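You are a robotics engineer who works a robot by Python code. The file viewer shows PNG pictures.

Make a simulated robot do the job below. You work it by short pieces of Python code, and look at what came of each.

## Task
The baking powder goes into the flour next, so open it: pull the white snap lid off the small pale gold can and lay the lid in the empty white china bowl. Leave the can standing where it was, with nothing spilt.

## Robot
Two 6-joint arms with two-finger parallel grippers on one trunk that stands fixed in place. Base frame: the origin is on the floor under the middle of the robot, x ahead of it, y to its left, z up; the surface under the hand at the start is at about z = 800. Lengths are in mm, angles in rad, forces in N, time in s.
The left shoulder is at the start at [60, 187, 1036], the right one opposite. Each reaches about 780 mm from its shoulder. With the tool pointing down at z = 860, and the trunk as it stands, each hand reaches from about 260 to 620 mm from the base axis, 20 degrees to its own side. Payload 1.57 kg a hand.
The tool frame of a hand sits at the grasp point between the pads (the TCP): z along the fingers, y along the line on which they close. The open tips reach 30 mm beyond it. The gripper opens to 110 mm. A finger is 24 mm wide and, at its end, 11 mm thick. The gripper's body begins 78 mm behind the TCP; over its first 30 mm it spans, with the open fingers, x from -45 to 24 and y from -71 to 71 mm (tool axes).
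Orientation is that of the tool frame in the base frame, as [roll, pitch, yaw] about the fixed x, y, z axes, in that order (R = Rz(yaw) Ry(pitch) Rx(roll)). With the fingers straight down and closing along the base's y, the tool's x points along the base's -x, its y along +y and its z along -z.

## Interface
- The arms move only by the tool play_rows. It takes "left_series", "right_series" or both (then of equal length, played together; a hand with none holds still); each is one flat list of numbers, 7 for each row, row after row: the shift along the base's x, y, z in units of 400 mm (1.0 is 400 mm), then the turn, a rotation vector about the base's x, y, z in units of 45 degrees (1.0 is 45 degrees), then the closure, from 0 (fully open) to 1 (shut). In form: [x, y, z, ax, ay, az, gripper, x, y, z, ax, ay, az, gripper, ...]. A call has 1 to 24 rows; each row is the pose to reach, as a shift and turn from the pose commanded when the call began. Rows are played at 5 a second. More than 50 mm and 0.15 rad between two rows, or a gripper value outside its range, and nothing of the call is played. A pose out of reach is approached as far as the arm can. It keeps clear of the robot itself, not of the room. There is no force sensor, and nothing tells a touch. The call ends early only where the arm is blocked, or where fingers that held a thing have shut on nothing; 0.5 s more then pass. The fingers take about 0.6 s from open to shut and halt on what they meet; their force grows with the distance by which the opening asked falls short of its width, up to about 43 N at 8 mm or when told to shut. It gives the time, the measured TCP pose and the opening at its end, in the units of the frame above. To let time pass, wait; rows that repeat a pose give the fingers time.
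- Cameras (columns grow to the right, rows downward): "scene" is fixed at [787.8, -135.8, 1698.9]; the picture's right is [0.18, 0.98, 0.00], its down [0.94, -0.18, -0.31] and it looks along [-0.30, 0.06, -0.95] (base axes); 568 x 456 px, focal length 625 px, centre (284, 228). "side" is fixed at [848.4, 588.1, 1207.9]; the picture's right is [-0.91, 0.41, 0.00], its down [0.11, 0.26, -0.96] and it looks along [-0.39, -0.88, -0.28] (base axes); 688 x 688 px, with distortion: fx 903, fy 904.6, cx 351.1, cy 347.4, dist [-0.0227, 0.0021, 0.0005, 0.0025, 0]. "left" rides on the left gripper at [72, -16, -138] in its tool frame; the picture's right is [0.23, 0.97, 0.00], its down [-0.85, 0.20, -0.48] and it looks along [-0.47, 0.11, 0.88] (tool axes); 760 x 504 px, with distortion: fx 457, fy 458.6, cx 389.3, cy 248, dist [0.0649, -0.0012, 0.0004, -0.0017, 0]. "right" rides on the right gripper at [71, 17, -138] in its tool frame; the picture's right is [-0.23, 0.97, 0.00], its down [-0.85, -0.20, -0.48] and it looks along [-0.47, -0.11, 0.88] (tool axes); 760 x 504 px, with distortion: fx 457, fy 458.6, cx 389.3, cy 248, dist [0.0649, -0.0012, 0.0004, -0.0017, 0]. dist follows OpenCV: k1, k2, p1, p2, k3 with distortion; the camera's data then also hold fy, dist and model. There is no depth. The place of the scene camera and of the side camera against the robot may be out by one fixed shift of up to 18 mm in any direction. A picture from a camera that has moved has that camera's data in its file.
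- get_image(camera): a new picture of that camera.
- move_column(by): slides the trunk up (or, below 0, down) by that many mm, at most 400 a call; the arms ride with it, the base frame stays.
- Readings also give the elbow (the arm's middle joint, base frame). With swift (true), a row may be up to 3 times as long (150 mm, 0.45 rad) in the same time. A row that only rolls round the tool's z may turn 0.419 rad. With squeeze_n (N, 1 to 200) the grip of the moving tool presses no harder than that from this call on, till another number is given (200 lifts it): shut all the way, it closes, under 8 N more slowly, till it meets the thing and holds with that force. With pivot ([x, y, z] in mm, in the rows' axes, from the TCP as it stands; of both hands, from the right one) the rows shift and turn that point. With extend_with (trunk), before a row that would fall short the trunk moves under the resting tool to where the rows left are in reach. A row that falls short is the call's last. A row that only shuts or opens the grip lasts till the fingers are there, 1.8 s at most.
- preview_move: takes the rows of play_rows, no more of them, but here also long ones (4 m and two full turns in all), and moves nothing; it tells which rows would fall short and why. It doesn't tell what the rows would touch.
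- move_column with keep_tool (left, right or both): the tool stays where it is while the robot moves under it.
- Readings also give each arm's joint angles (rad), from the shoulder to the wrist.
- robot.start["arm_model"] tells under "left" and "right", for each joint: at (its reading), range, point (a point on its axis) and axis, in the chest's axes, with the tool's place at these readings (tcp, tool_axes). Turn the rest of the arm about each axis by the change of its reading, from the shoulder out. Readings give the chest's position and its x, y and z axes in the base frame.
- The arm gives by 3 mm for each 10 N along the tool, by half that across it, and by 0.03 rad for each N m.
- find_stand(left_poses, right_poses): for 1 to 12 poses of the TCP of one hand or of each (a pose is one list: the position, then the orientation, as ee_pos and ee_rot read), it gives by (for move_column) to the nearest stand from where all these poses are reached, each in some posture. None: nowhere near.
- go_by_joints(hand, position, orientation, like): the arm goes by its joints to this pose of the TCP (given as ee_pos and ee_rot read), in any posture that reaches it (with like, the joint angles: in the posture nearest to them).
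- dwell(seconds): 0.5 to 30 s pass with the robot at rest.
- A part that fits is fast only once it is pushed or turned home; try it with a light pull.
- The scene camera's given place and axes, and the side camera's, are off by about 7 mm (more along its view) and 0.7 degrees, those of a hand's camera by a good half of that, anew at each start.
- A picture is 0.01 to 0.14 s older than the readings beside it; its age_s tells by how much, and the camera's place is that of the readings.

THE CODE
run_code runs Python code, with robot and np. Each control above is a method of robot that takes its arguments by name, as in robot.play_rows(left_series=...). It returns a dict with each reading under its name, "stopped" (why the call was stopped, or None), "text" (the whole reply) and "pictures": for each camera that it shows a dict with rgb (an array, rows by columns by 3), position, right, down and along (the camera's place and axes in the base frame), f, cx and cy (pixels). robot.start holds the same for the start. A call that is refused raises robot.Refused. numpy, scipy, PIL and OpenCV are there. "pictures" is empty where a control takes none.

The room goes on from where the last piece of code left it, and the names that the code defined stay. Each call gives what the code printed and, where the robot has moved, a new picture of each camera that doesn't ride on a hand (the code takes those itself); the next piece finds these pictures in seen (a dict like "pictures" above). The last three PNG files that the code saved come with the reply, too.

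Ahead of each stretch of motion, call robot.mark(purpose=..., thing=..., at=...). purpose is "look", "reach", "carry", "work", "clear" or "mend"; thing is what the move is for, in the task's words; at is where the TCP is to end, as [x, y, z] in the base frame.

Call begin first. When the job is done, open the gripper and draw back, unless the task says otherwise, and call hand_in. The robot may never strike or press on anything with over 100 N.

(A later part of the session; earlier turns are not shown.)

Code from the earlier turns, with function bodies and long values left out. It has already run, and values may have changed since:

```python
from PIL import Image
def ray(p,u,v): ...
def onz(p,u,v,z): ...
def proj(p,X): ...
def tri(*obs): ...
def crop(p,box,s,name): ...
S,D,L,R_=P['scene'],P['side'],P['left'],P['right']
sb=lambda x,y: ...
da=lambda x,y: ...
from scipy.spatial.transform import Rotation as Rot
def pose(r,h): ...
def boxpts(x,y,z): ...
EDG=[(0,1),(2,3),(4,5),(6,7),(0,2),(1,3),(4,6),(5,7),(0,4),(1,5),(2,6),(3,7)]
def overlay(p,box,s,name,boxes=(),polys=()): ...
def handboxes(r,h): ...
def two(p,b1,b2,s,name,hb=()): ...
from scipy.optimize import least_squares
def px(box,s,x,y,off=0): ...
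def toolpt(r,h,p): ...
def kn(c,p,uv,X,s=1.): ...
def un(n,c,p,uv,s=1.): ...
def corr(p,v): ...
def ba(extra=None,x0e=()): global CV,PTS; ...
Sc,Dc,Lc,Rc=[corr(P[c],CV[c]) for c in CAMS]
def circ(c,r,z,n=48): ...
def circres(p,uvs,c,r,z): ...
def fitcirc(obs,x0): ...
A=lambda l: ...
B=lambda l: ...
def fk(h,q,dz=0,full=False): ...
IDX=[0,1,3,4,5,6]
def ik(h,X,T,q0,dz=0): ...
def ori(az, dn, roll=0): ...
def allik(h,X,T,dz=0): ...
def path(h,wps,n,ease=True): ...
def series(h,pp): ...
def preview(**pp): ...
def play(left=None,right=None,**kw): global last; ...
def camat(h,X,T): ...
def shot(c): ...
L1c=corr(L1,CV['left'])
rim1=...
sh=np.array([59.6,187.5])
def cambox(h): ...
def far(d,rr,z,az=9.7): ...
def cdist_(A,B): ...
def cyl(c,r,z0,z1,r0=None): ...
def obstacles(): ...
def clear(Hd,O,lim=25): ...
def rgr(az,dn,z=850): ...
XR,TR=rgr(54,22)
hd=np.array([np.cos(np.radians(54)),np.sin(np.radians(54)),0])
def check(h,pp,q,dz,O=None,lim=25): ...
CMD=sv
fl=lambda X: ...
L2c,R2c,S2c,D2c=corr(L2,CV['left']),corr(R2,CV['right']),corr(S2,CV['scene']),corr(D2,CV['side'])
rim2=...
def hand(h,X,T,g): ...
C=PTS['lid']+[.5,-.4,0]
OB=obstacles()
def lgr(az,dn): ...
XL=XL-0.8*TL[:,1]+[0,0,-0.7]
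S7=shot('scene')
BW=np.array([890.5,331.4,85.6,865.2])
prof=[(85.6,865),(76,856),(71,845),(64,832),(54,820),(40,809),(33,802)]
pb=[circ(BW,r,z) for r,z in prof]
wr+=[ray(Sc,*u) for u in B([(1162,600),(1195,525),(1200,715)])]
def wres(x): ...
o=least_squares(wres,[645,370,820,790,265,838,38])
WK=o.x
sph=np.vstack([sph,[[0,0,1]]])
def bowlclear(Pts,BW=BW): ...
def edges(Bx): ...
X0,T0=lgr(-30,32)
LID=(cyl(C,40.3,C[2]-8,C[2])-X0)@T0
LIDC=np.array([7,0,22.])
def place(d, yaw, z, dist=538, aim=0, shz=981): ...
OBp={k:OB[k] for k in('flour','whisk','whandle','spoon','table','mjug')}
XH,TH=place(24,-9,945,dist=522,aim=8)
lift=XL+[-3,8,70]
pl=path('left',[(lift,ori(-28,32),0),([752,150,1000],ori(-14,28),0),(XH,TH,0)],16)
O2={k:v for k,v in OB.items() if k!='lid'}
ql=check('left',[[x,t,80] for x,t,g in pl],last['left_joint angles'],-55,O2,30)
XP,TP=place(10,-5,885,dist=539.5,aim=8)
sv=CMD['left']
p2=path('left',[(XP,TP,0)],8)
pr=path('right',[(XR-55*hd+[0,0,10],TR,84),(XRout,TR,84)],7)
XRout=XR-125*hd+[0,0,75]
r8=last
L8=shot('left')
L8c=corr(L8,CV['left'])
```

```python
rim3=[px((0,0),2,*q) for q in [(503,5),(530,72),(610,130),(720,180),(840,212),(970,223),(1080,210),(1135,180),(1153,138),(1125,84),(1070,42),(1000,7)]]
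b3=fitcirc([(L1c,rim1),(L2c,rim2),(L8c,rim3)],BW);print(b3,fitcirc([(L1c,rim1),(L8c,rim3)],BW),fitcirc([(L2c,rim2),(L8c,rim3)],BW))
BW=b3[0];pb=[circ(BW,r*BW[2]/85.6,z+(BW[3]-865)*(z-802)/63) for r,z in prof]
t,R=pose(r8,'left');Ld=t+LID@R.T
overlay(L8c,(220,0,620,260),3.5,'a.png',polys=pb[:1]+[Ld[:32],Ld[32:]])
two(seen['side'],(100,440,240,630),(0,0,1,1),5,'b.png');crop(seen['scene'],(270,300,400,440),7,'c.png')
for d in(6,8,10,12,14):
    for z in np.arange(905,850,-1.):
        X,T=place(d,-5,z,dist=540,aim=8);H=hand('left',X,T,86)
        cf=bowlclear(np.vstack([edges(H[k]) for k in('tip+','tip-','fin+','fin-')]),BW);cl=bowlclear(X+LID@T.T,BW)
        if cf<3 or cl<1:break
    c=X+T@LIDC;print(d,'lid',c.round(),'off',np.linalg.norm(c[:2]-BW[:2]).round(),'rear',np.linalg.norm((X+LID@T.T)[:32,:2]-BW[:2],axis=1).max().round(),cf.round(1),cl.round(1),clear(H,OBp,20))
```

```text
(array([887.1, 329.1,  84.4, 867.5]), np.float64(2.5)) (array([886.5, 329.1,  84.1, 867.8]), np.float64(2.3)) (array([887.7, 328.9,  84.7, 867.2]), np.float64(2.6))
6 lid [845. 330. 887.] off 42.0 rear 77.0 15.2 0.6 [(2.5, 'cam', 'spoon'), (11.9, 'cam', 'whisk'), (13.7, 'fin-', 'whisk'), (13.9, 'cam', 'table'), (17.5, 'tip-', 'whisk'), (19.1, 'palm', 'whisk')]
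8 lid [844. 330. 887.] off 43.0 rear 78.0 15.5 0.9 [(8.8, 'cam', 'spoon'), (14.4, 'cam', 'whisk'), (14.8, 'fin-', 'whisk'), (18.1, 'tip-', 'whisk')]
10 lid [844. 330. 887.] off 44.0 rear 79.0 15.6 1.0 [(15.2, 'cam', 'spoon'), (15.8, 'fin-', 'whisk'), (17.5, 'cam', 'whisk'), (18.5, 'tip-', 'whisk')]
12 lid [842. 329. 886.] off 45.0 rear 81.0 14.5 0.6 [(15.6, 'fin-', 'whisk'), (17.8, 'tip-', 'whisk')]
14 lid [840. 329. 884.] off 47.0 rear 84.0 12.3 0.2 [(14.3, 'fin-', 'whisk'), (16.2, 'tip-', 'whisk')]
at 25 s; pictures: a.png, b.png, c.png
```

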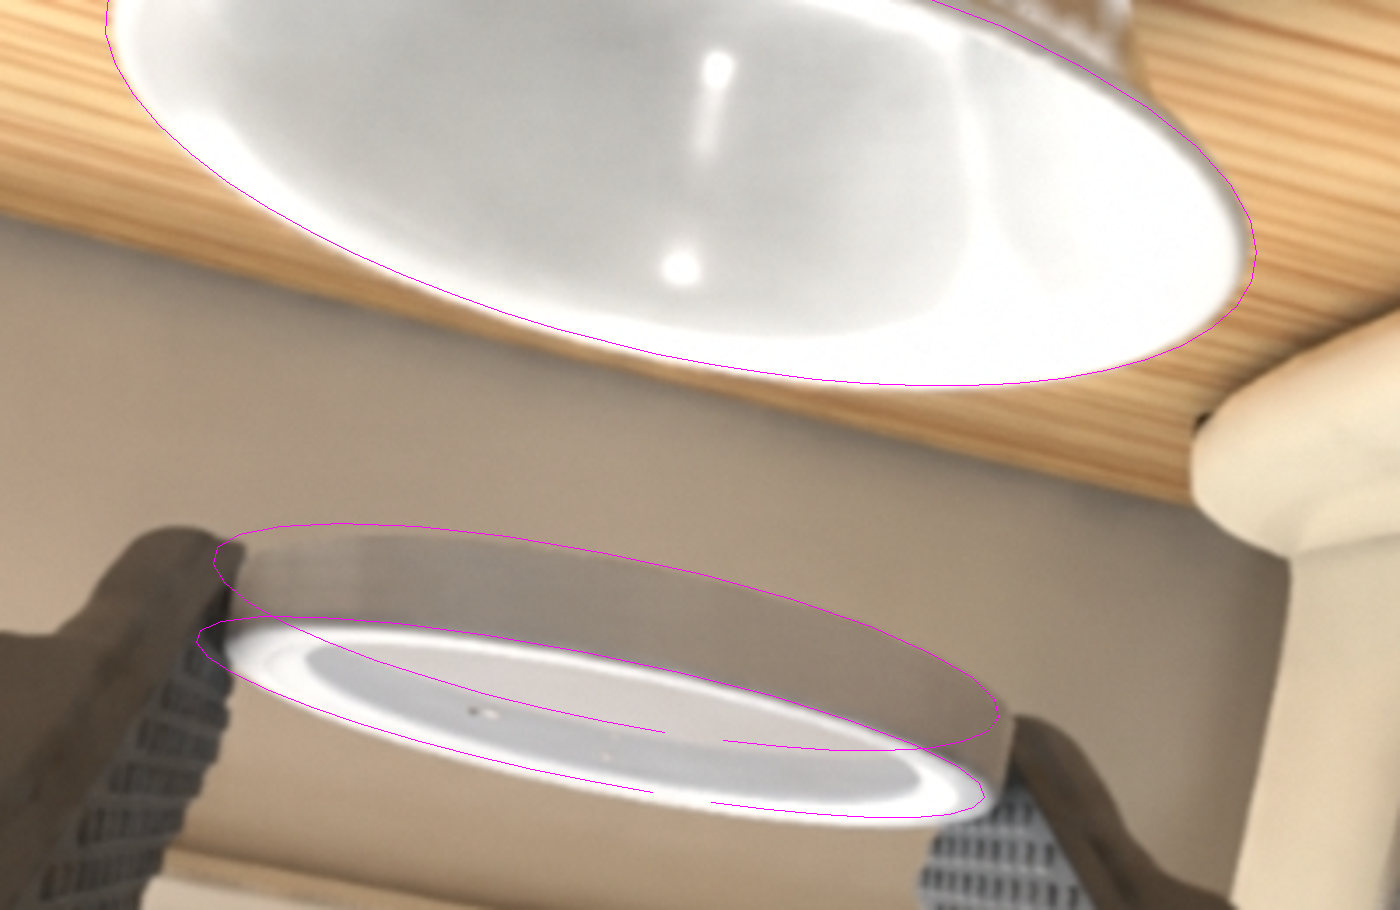

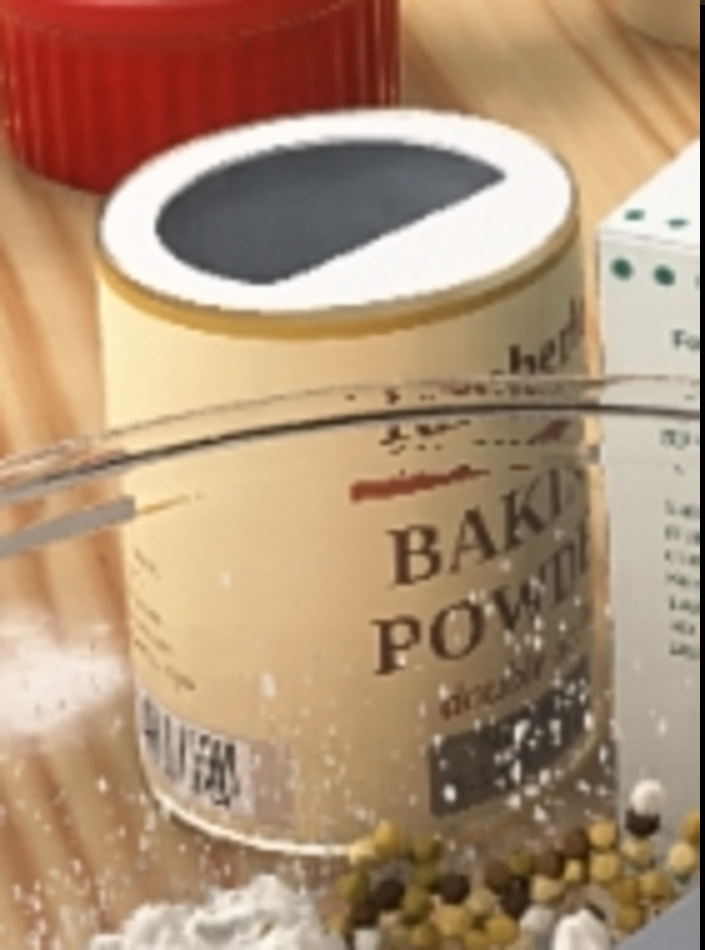

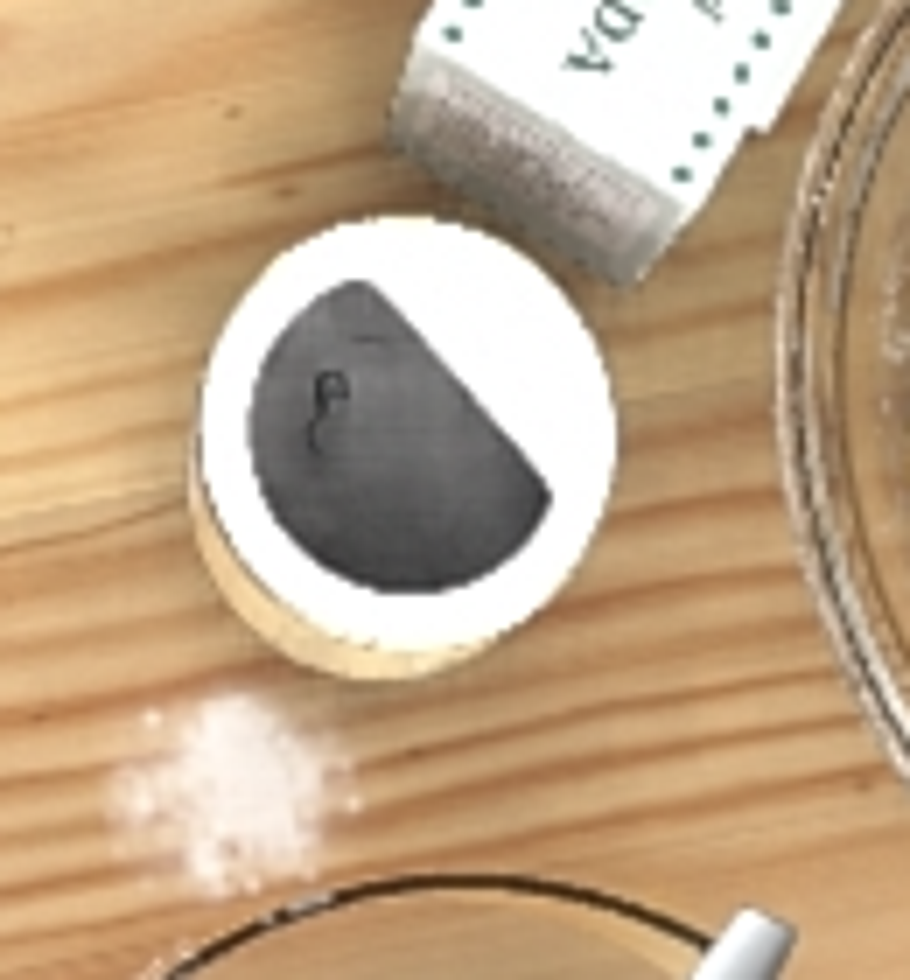

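```python
XP,TP=place(11,-5,883,dist=540,aim=4);print(XP,XP+TP@LIDC,clear(hand('left',XP,TP,90),OBp,20))
Xa,Ta=place(14,-6,903,dist=537,aim=5)
p2=path('left',[(Xa,Ta,0),(XP,TP,0)],11)
check('left',[[x,t,80] for x,t,g in p2],last['left_joint angles'],-55,O2,20)
print([round(bowlclear(x+LID@t.T,BW),1) for x,t,g in p2])
pv=robot.preview_move(left_series=series('left',p2))['text'];print(pv)
if 'every row' in pv:
    play(left=p2,squeeze_n=8)
    r9=last;L9=shot('left');L9c=corr(L9,CV['left'])
    overlay(L9c,(0,0,760,400),2,'a.png',polys=pb[:1])
```

```text
[823.14690581 323.88241553 894.06918818] [843.33004476 325.64706146 883.        ] [(11.7, 'fin-', 'whisk'), (13.8, 'tip-', 'whisk'), (14.0, 'cam', 'spoon'), (16.5, 'fin-', 'flour')]
[784. 323. 958.] 80 [ 0.25  1.07  0.76  0.93  0.26 -1.01] 0.0 []
[790. 323. 954.] 80 [ 0.25  1.11  0.73  0.98  0.24 -1.05] 0.0 []
[797. 324. 948.] 80 [ 0.24  1.15  0.68  1.06  0.22 -1.12] 0.0 []
[803. 324. 942.] 80 [ 0.24  1.19  0.64  1.15  0.2  -1.21] 0.0 []
[808. 324. 935.] 80 [ 0.24  1.24  0.6   1.27  0.18 -1.32] 0.0 []
[812. 324. 928.] 80 [ 0.23  1.28  0.56  1.41  0.17 -1.46] 0.0 []
[816. 324. 920.] 80 [ 0.23  1.32  0.52  1.6   0.16 -1.64] 0.0 []
[819. 324. 913.] 80 [ 0.22  1.37  0.48  1.79  0.15 -1.83] 0.0 []
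[821. 324. 905.] 80 [ 0.22  1.41  0.43  1.95  0.15 -1.98] 0.0 []
[823. 324. 898.] 80 [ 0.22  1.45  0.39  2.06  0.15 -2.1 ] 0.0 [(15.6, 'fin-', 'whisk'), (17.8, 'tip-', 'whisk'), (19.1, 'cam', 'spoon')]
[823. 324. 894.] 80 [ 0.22  1.47  0.37  2.12  0.15 -2.15] 0.0 [(12.2, 'fin-', 'whisk'), (14.0, 'cam', 'spoon'), (14.8, 'tip-', 'whisk')]
[np.float64(72.0), np.float64(66.9), np.float64(59.6), np.float64(51.4), np.float64(42.7), np.float64(33.9), np.float64(25.4), np.float64(17.0), np.float64(8.1), np.float64(0.6), np.float64(-2.1)]
every row is in reach
clock: 28.4
left_ee_pos: [823.6, 325.2, 893.9]
left_ee_rot: [3.136, 1.382, -3.06]
left_finger_gap: 80.6
left_joint angles: [0.218, 1.426, 0.0, 0.468, 2.382, 0.185, -2.416]
left_elbow: [340.2, 250.9, 992.1]
right_ee_pos: [640.3, -184.6, 932.3]
right_ee_rot: [3.137, 1.19, -2.203]
right_finger_gap: 85.4
right_joint angles: [0.384, 0.925, 0.0, 1.192, 1.353, 1.176, -2.026]
right_elbow: [289.1, -278.3, 1126.9]
left joints allow a turn about the tool's z of: [0.698, -5.411]
trunk travel left (down, up): [-509.0, 481.0]
chest position: [1.6, -0.6, 980.9]
chest axes: [[1.0, 0.0, -0.0024], [0.0, 1.0, 0.0001], [0.0024, -0.0001, 1.0]]
left err [ 0.5  1.3 -0.2] [ 0.08 -0.18 -0.01]
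at 28 s; pictures: scene, side, a.png
```

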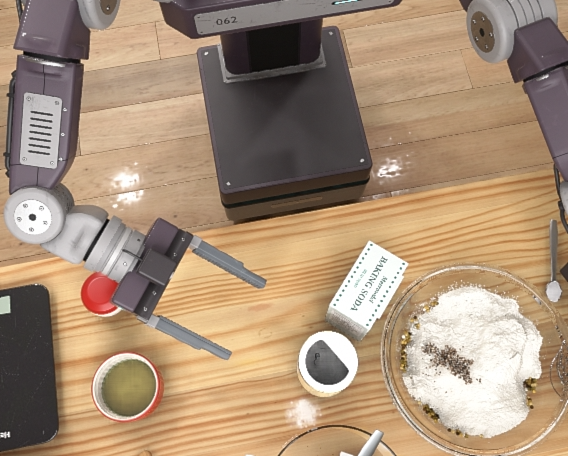

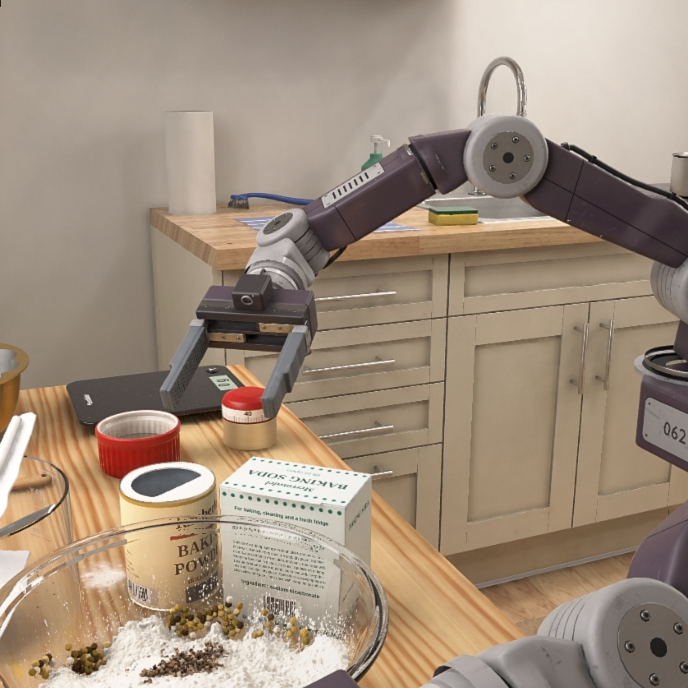

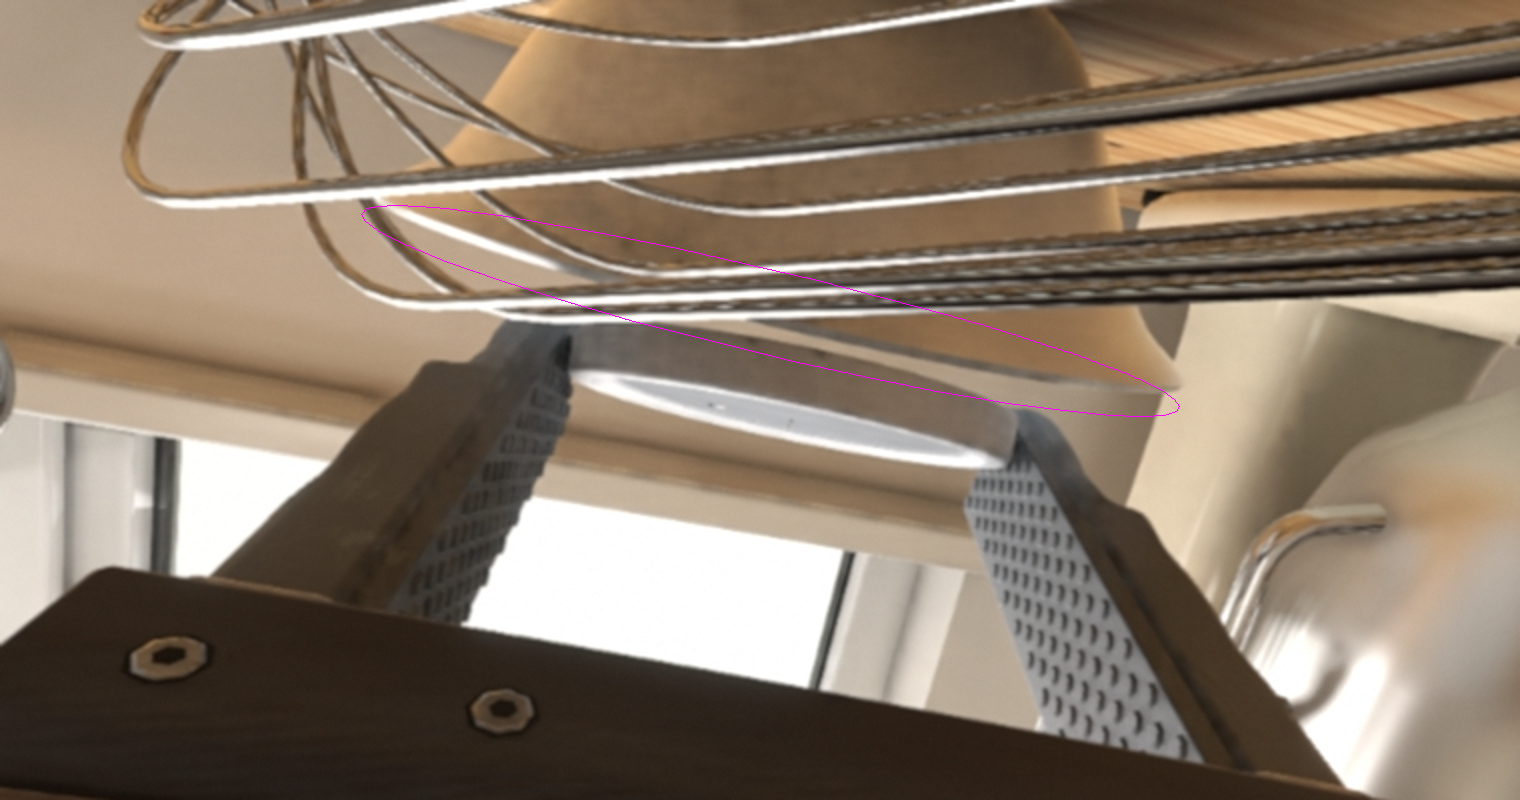

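```python
t,R=pose(r9,'left');Ld=t+(LID+[-.8,2.3,0])@R.T
overlay(L9c,(170,60,610,260),3.5,'a.png',polys=[Ld[:32],Ld[32:]])
a=overlay(L8c,(270,130,540,250),5,None);b=overlay(L9c,(270,130,540,250),5,None)
im=Image.new('RGB',(a.width,2*a.height));im.paste(a,(0,0));im.paste(b,(0,a.height));im.save('b.png')
rim4=[px((0,0),2,*q) for q in [(372,195),(440,230),(550,270),(780,326),(900,352),(1050,382),(1150,393),(1181,384)]]
print(fitcirc([(L1c,rim1),(L2c,rim2),(L8c,rim3),(L9c,rim4)],BW),fitcirc([(L8c,rim3),(L9c,rim4)],BW))
a=overlay(S,(500,200,568,440),4,None);b=overlay(seen['scene'],(500,200,568,440),4,None)
im=Image.new('RGB',(2*a.width,a.height));im.paste(a,(0,0));im.paste(b,(a.width,0));im.save('c.png')
print(L9c['position'])
```

```text
(array([893.5, 330.5,  85.9, 864.5]), np.float64(4.1)) (array([896.9, 330.2,  87.5, 864.3]), np.float64(2.5))
[682.5619046  296.38863468 848.689556  ]
at 28 s; pictures: a.png, b.png, c.png
```

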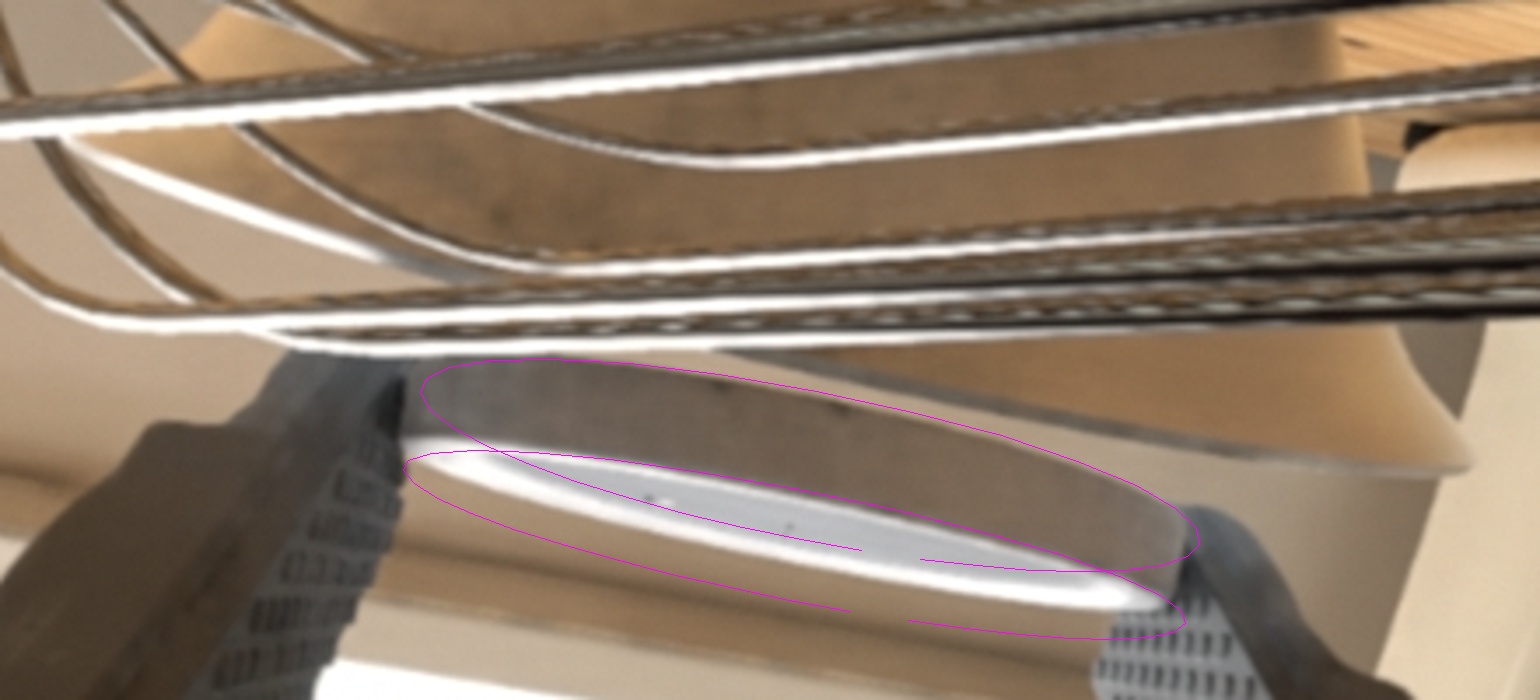

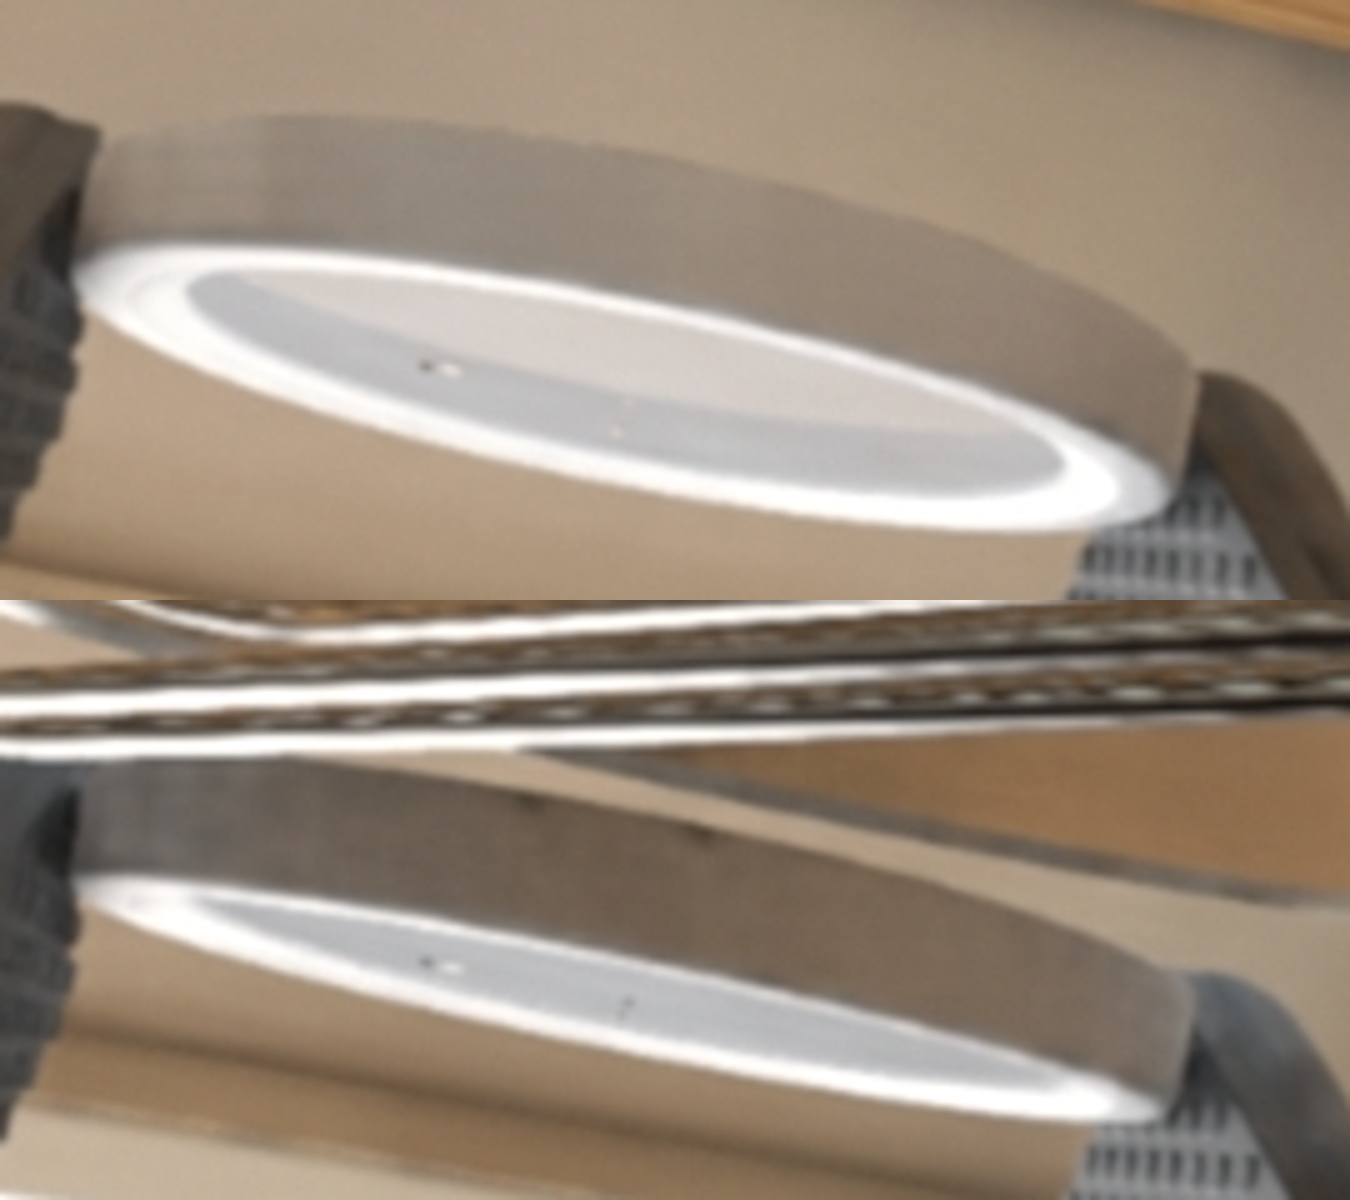

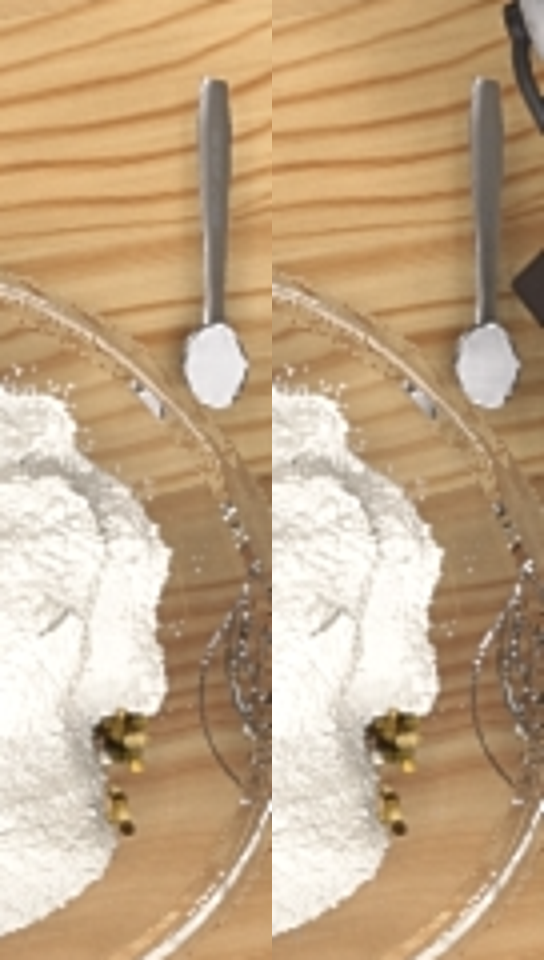

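```python
S9=shot('scene')
ims=[overlay(p,(535,330,568,420),11,None) for p in (S,S7,seen['scene'],S9)]
im=Image.new('RGB',(4*ims[0].width,ims[0].height))
for i,a in enumerate(ims):im.paste(a,(i*a.width,0))
im.save('a.png')
L9b=shot('left');print(np.abs(L9b['rgb'].astype(float)-L9['rgb']).mean())
wq=[ray(L9c,*px((0,0),2,*q)) for q in [(120,160),(400,308),(560,323),(1000,308),(1518,287)]]
sv=wr;wr=wq;print(np.round(wres(WK),1));wr=sv
```

```text
4.862693191311612
[-7.3 -2.7 -2.  -3.9 -4.7 -0.8]
at 28 s; pictures: a.png
```

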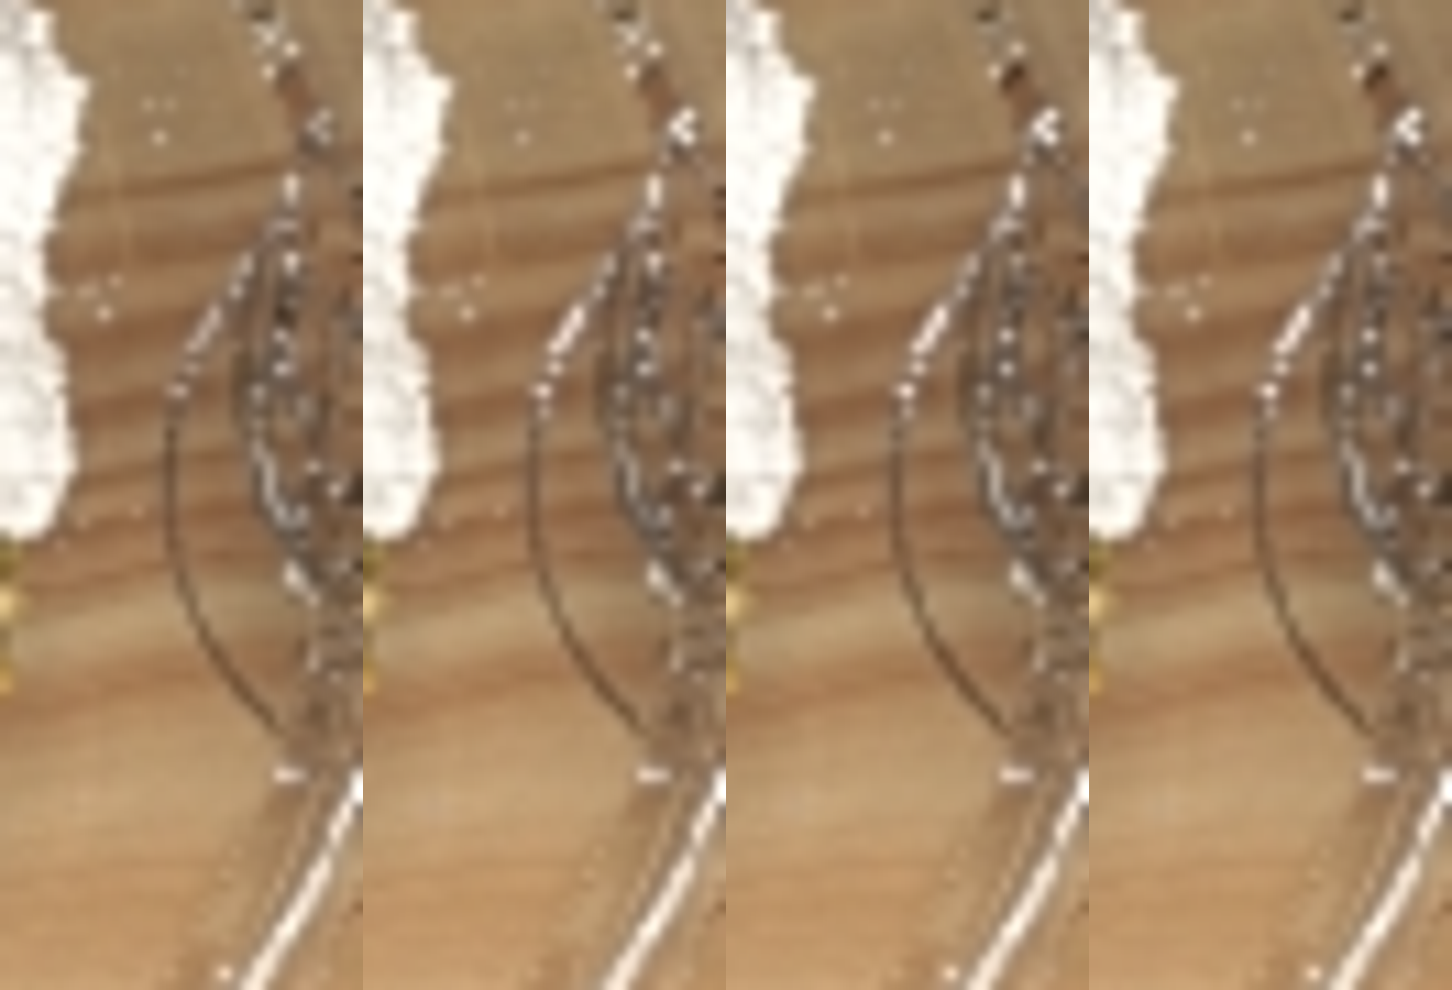

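```python
BW2=np.array([893.5,330.5,85.9,866.5])
XP2=XP+[1.8,0.3,-6]
H=hand('left',XP2,TP,89);print(clear(H,OBp,20),bowlclear(np.vstack([edges(H[k]) for k in('tip+','tip-','fin+','fin-')]),BW2))
p3=path('left',[(XP2,TP,0)],2)
pv=robot.preview_move(left_series=series('left',p3))['text'];print(pv)
if 'every row' in pv:
    play(left=p3,squeeze_n=5)
    L10=shot('left');crop(L10,(150,0,630,300),3,'a.png')
    robot.mark(purpose='clear',thing='white snap lid',at=fl(XP2))
    play(left=[[XP2,TP,89]])
    L11=shot('left');crop(L11,(150,0,630,300),3,'b.png')
```

```text
[(6.2, 'fin-', 'whisk'), (8.1, 'cam', 'spoon'), (9.8, 'tip-', 'whisk'), (17.1, 'fin-', 'flour'), (17.9, 'cam', 'whisk'), (18.1, 'palm', 'whisk')] 6.978631564199175
every row is in reach
clock: 29.3
left_ee_pos: [824.1, 325.4, 887.3]
left_ee_rot: [3.136, 1.382, -3.058]
left_finger_gap: 80.8
left_joint angles: [0.218, 1.468, 0.0, 0.401, 2.29, 0.168, -2.323]
left_elbow: [341.5, 248.6, 977.5]
right_ee_pos: [640.3, -184.6, 932.3]
right_ee_rot: [3.137, 1.19, -2.203]
right_finger_gap: 85.4
right_joint angles: [0.384, 0.925, 0.0, 1.194, 1.353, 1.176, -2.028]
right_elbow: [289.1, -278.3, 1126.9]
left joints allow a turn about the tool's z of: [1.047, -5.236]
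trunk travel left (down, up): [-509.0, 481.0]
chest position: [1.7, -0.6, 980.9]
chest axes: [[1.0, 0.0, -0.0025], [0.0, 1.0, 0.0001], [0.0025, -0.0001, 1.0]]
left err [-0.8  1.2 -0.8] [ 0.08 -0.18  0.11]
clock: 30.7
left_ee_pos: [824.4, 325.5, 887.5]
left_ee_rot: [3.132, 1.38, -3.061]
left_finger_gap: 88.9
left_joint angles: [0.216, 1.473, 0.0, 0.389, 2.246, 0.159, -2.278]
left_elbow: [340.5, 247.8, 976.0]
right_ee_pos: [640.3, -184.5, 932.3]
right_ee_rot: [3.137, 1.19, -2.203]
right_finger_gap: 85.4
right_joint angles: [0.384, 0.925, 0.0, 1.194, 1.353, 1.176, -2.028]
right_elbow: [289.1, -278.3, 1126.9]
left joints allow a turn about the tool's z of: [1.745, -5.236]
trunk travel left (down, up): [-509.0, 481.0]
chest position: [1.7, -0.6, 980.9]
chest axes: [[1.0, 0.0, -0.0026], [0.0, 1.0, 0.0001], [0.0026, -0.0001, 1.0]]
left err [-0.5  1.3 -0.6] [ 0.11 -0.06  0.16]
at 31 s; pictures: scene, side, a.png, b.png
```

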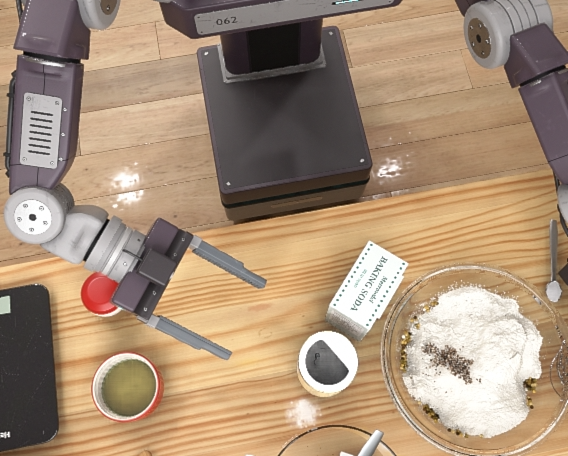

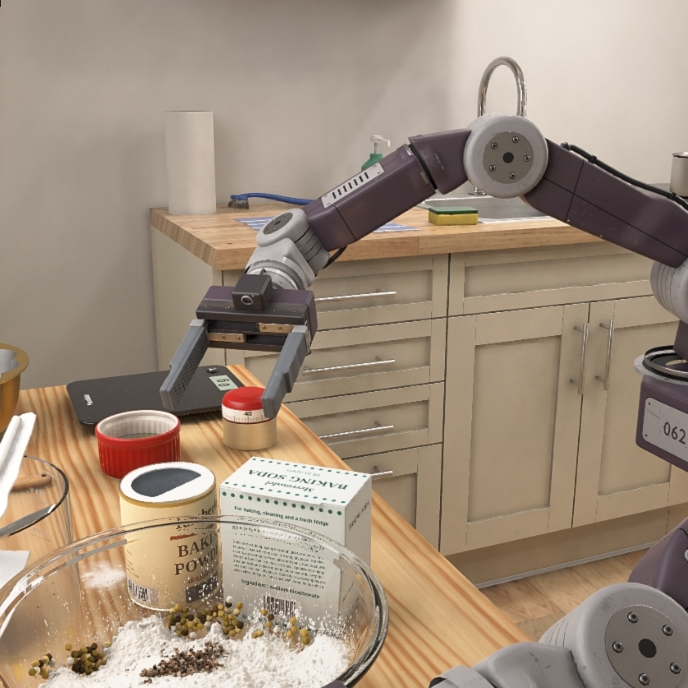

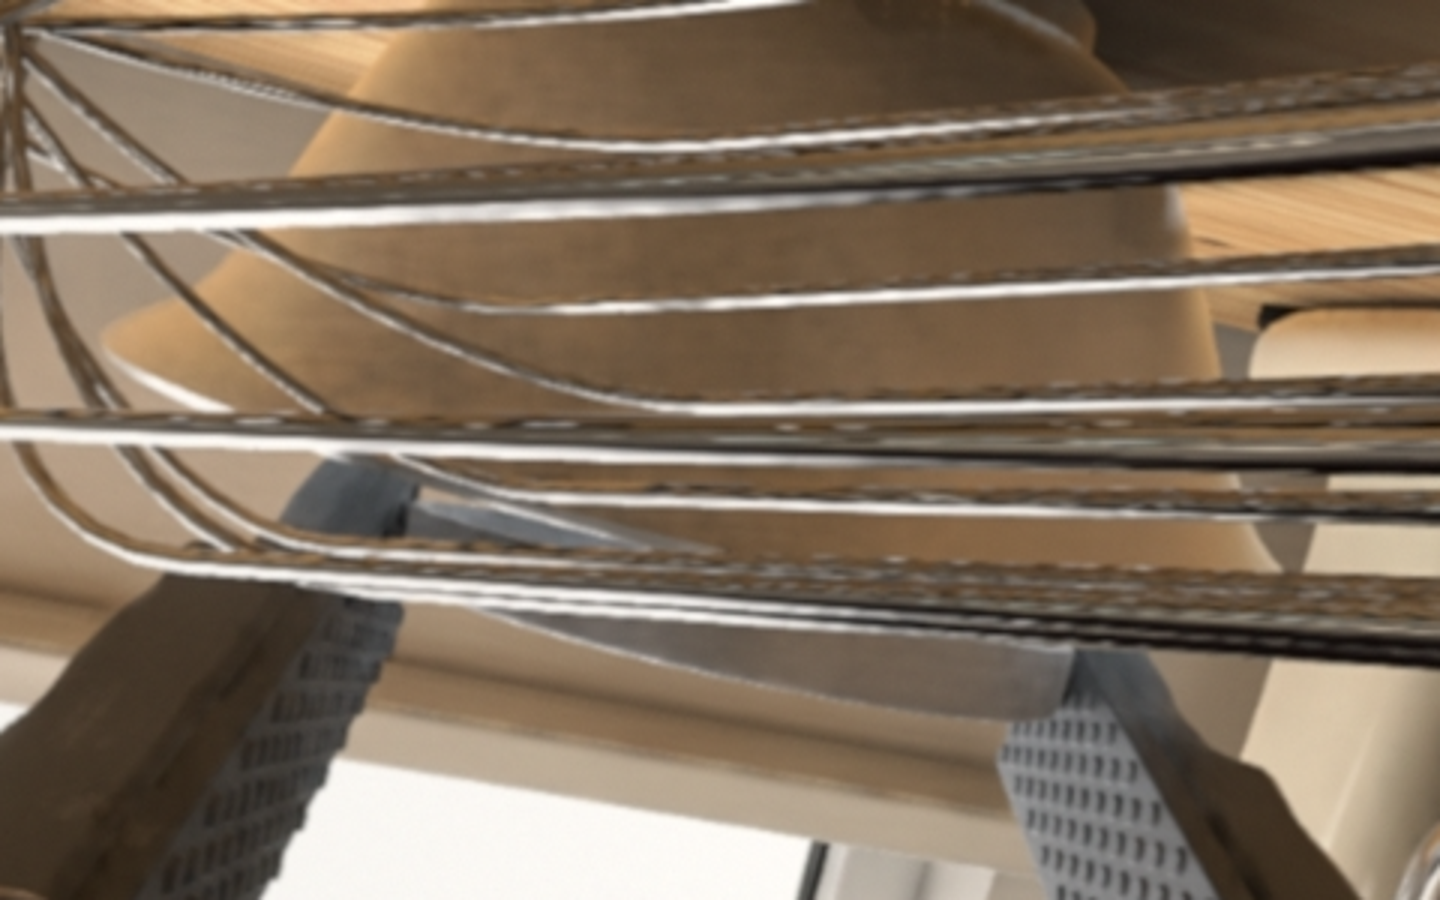

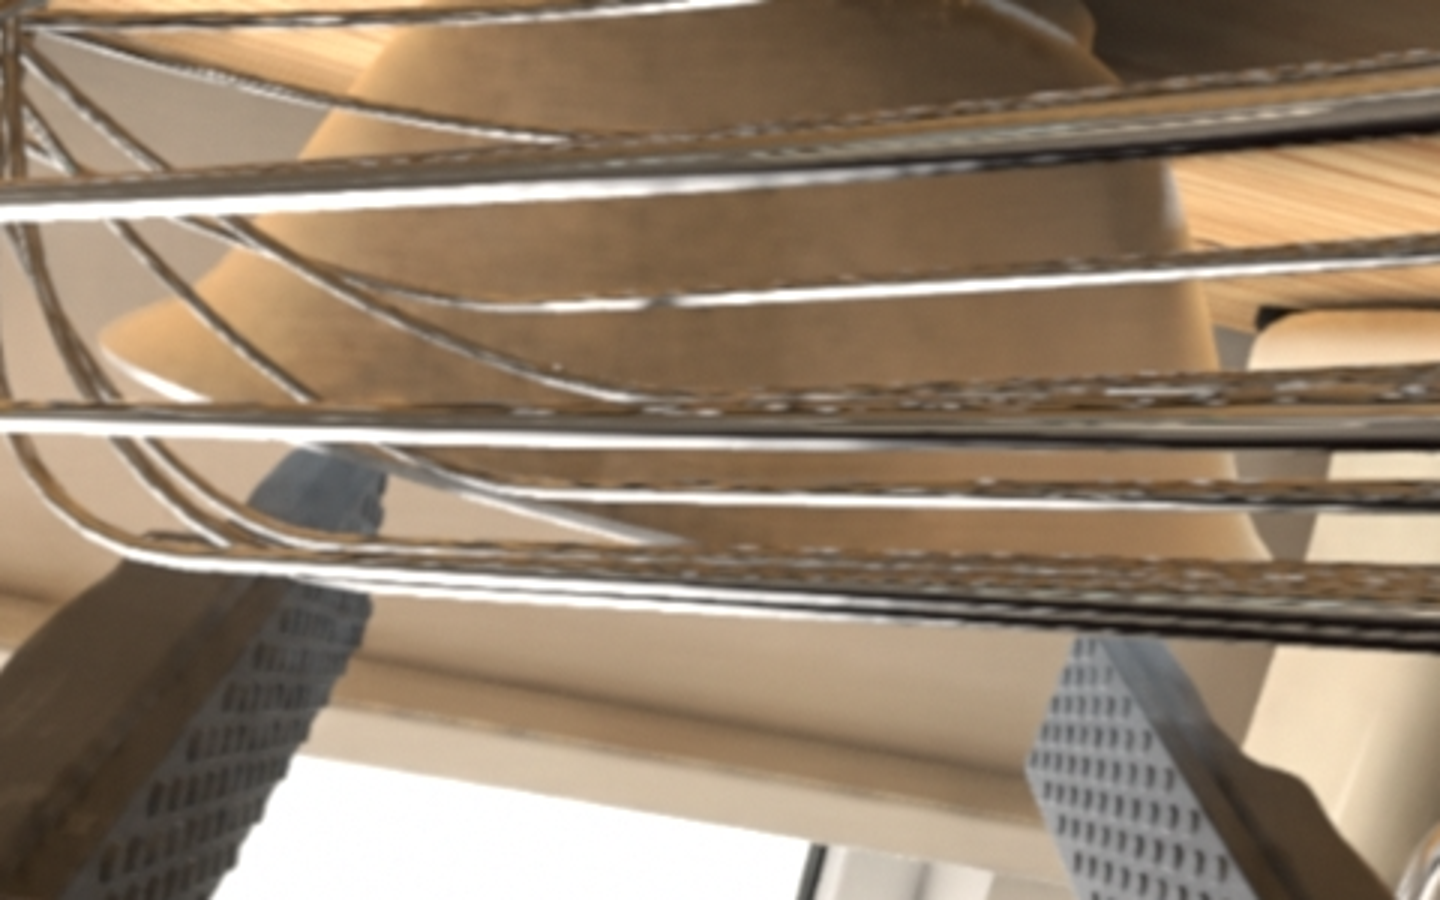

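```python
XE,TE=np.array([660,300,1075.]),ori(2,52)
pe=path('left',[(np.array([806,324,935.]),ori(2,19),89),(np.array([755,317,1005.]),ori(0,33),110),(XE,TE,110)],12)
check('left',pe,last['left_joint angles'],-55,O2,20)
pv=robot.preview_move(left_series=series('left',pe))['text'];print(pv)
if 'every row' in pv:
    robot.mark(purpose='clear',thing='white snap lid',at=fl(XE))
    play(left=pe)
    L12=shot('left');crop(L12,(0,0,760,400),2,'a.png');overlay(corr(L12,CV['left']),(270,0,570,200),4,'b.png',polys=pb[:1])
    a=overlay(S,(260,200,568,456),2.5,None);b=overlay(shot('scene'),(260,200,568,456),2.5,None)
    im=Image.new('RGB',(2*a.width,a.height));im.paste(a,(0,0));im.paste(b,(a.width,0));im.save('c.png')
```

```text
[822. 324. 898.] 89 [ 0.22  1.45  0.38  1.83  0.15 -1.86] 0.0 [(15.0, 'fin-', 'whisk'), (16.2, 'tip-', 'whisk'), (18.4, 'fin-', 'flour')]
[815. 324. 916.] 89 [ 0.23  1.32  0.52  1.55  0.17 -1.6 ] 0.0 []
[804. 324. 938.] 90 [ 0.24  1.22  0.59  1.07  0.23 -1.14] 0.0 []
[792. 323. 959.] 96 [ 0.25  1.13  0.63  0.75  0.31 -0.81] 0.0 []
[777. 321. 980.] 102 [ 0.25  1.06  0.65  0.55  0.42 -0.62] 0.0 []
[761. 318. 999.] 108 [ 0.26  1.    0.63  0.42  0.55 -0.5 ] 0.0 []
[ 744.  315. 1015.] 110 [ 0.26  0.96  0.59  0.33  0.68 -0.4 ] 0.0 []
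[ 726.  312. 1031.] 110 [ 0.25  0.92  0.54  0.25  0.82 -0.33] 0.0 []
[ 707.  309. 1046.] 110 [ 0.25  0.91  0.45  0.2   0.98 -0.27] 0.0 []
[ 686.  305. 1060.] 110 [ 0.24  0.96  0.25  0.16  1.21 -0.21] 0.1 []
[ 669.  302. 1070.] 110 [ 0.24  0.92  0.25  0.13  1.29 -0.19] 1.6 []
[ 660.  300. 1075.] 110 [ 0.23  0.9   0.25  0.13  1.33 -0.19] 2.3 []
every row is in reach
clock: 33.7
left_ee_pos: [659.9, 300.8, 1073.7]
left_ee_rot: [3.141, 0.669, -3.107]
left_finger_gap: 107.7
left_joint angles: [0.239, 0.834, 0.0, 0.387, 0.133, 1.262, -0.201]
left_elbow: [288.5, 244.3, 1149.1]
right_ee_pos: [640.4, -184.5, 932.2]
right_ee_rot: [3.137, 1.19, -2.205]
right_finger_gap: 85.4
right_joint angles: [0.384, 0.927, 0.0, 1.19, 1.353, 1.176, -2.026]
right_elbow: [289.1, -278.3, 1126.9]
left joints allow a turn about the tool's z of: [2.793, -3.142]
trunk travel left (down, up): [-509.0, 481.0]
chest position: [1.4, -0.6, 980.9]
chest axes: [[1.0, 0.0, -0.0023], [0.0, 1.0, 0.0001], [0.0023, -0.0001, 1.0]]
left err [-0.1  0.8 -1.3] [ 0.04 -0.33  0.  ]
at 34 s; pictures: scene, side, a.png, b.png, c.png
```

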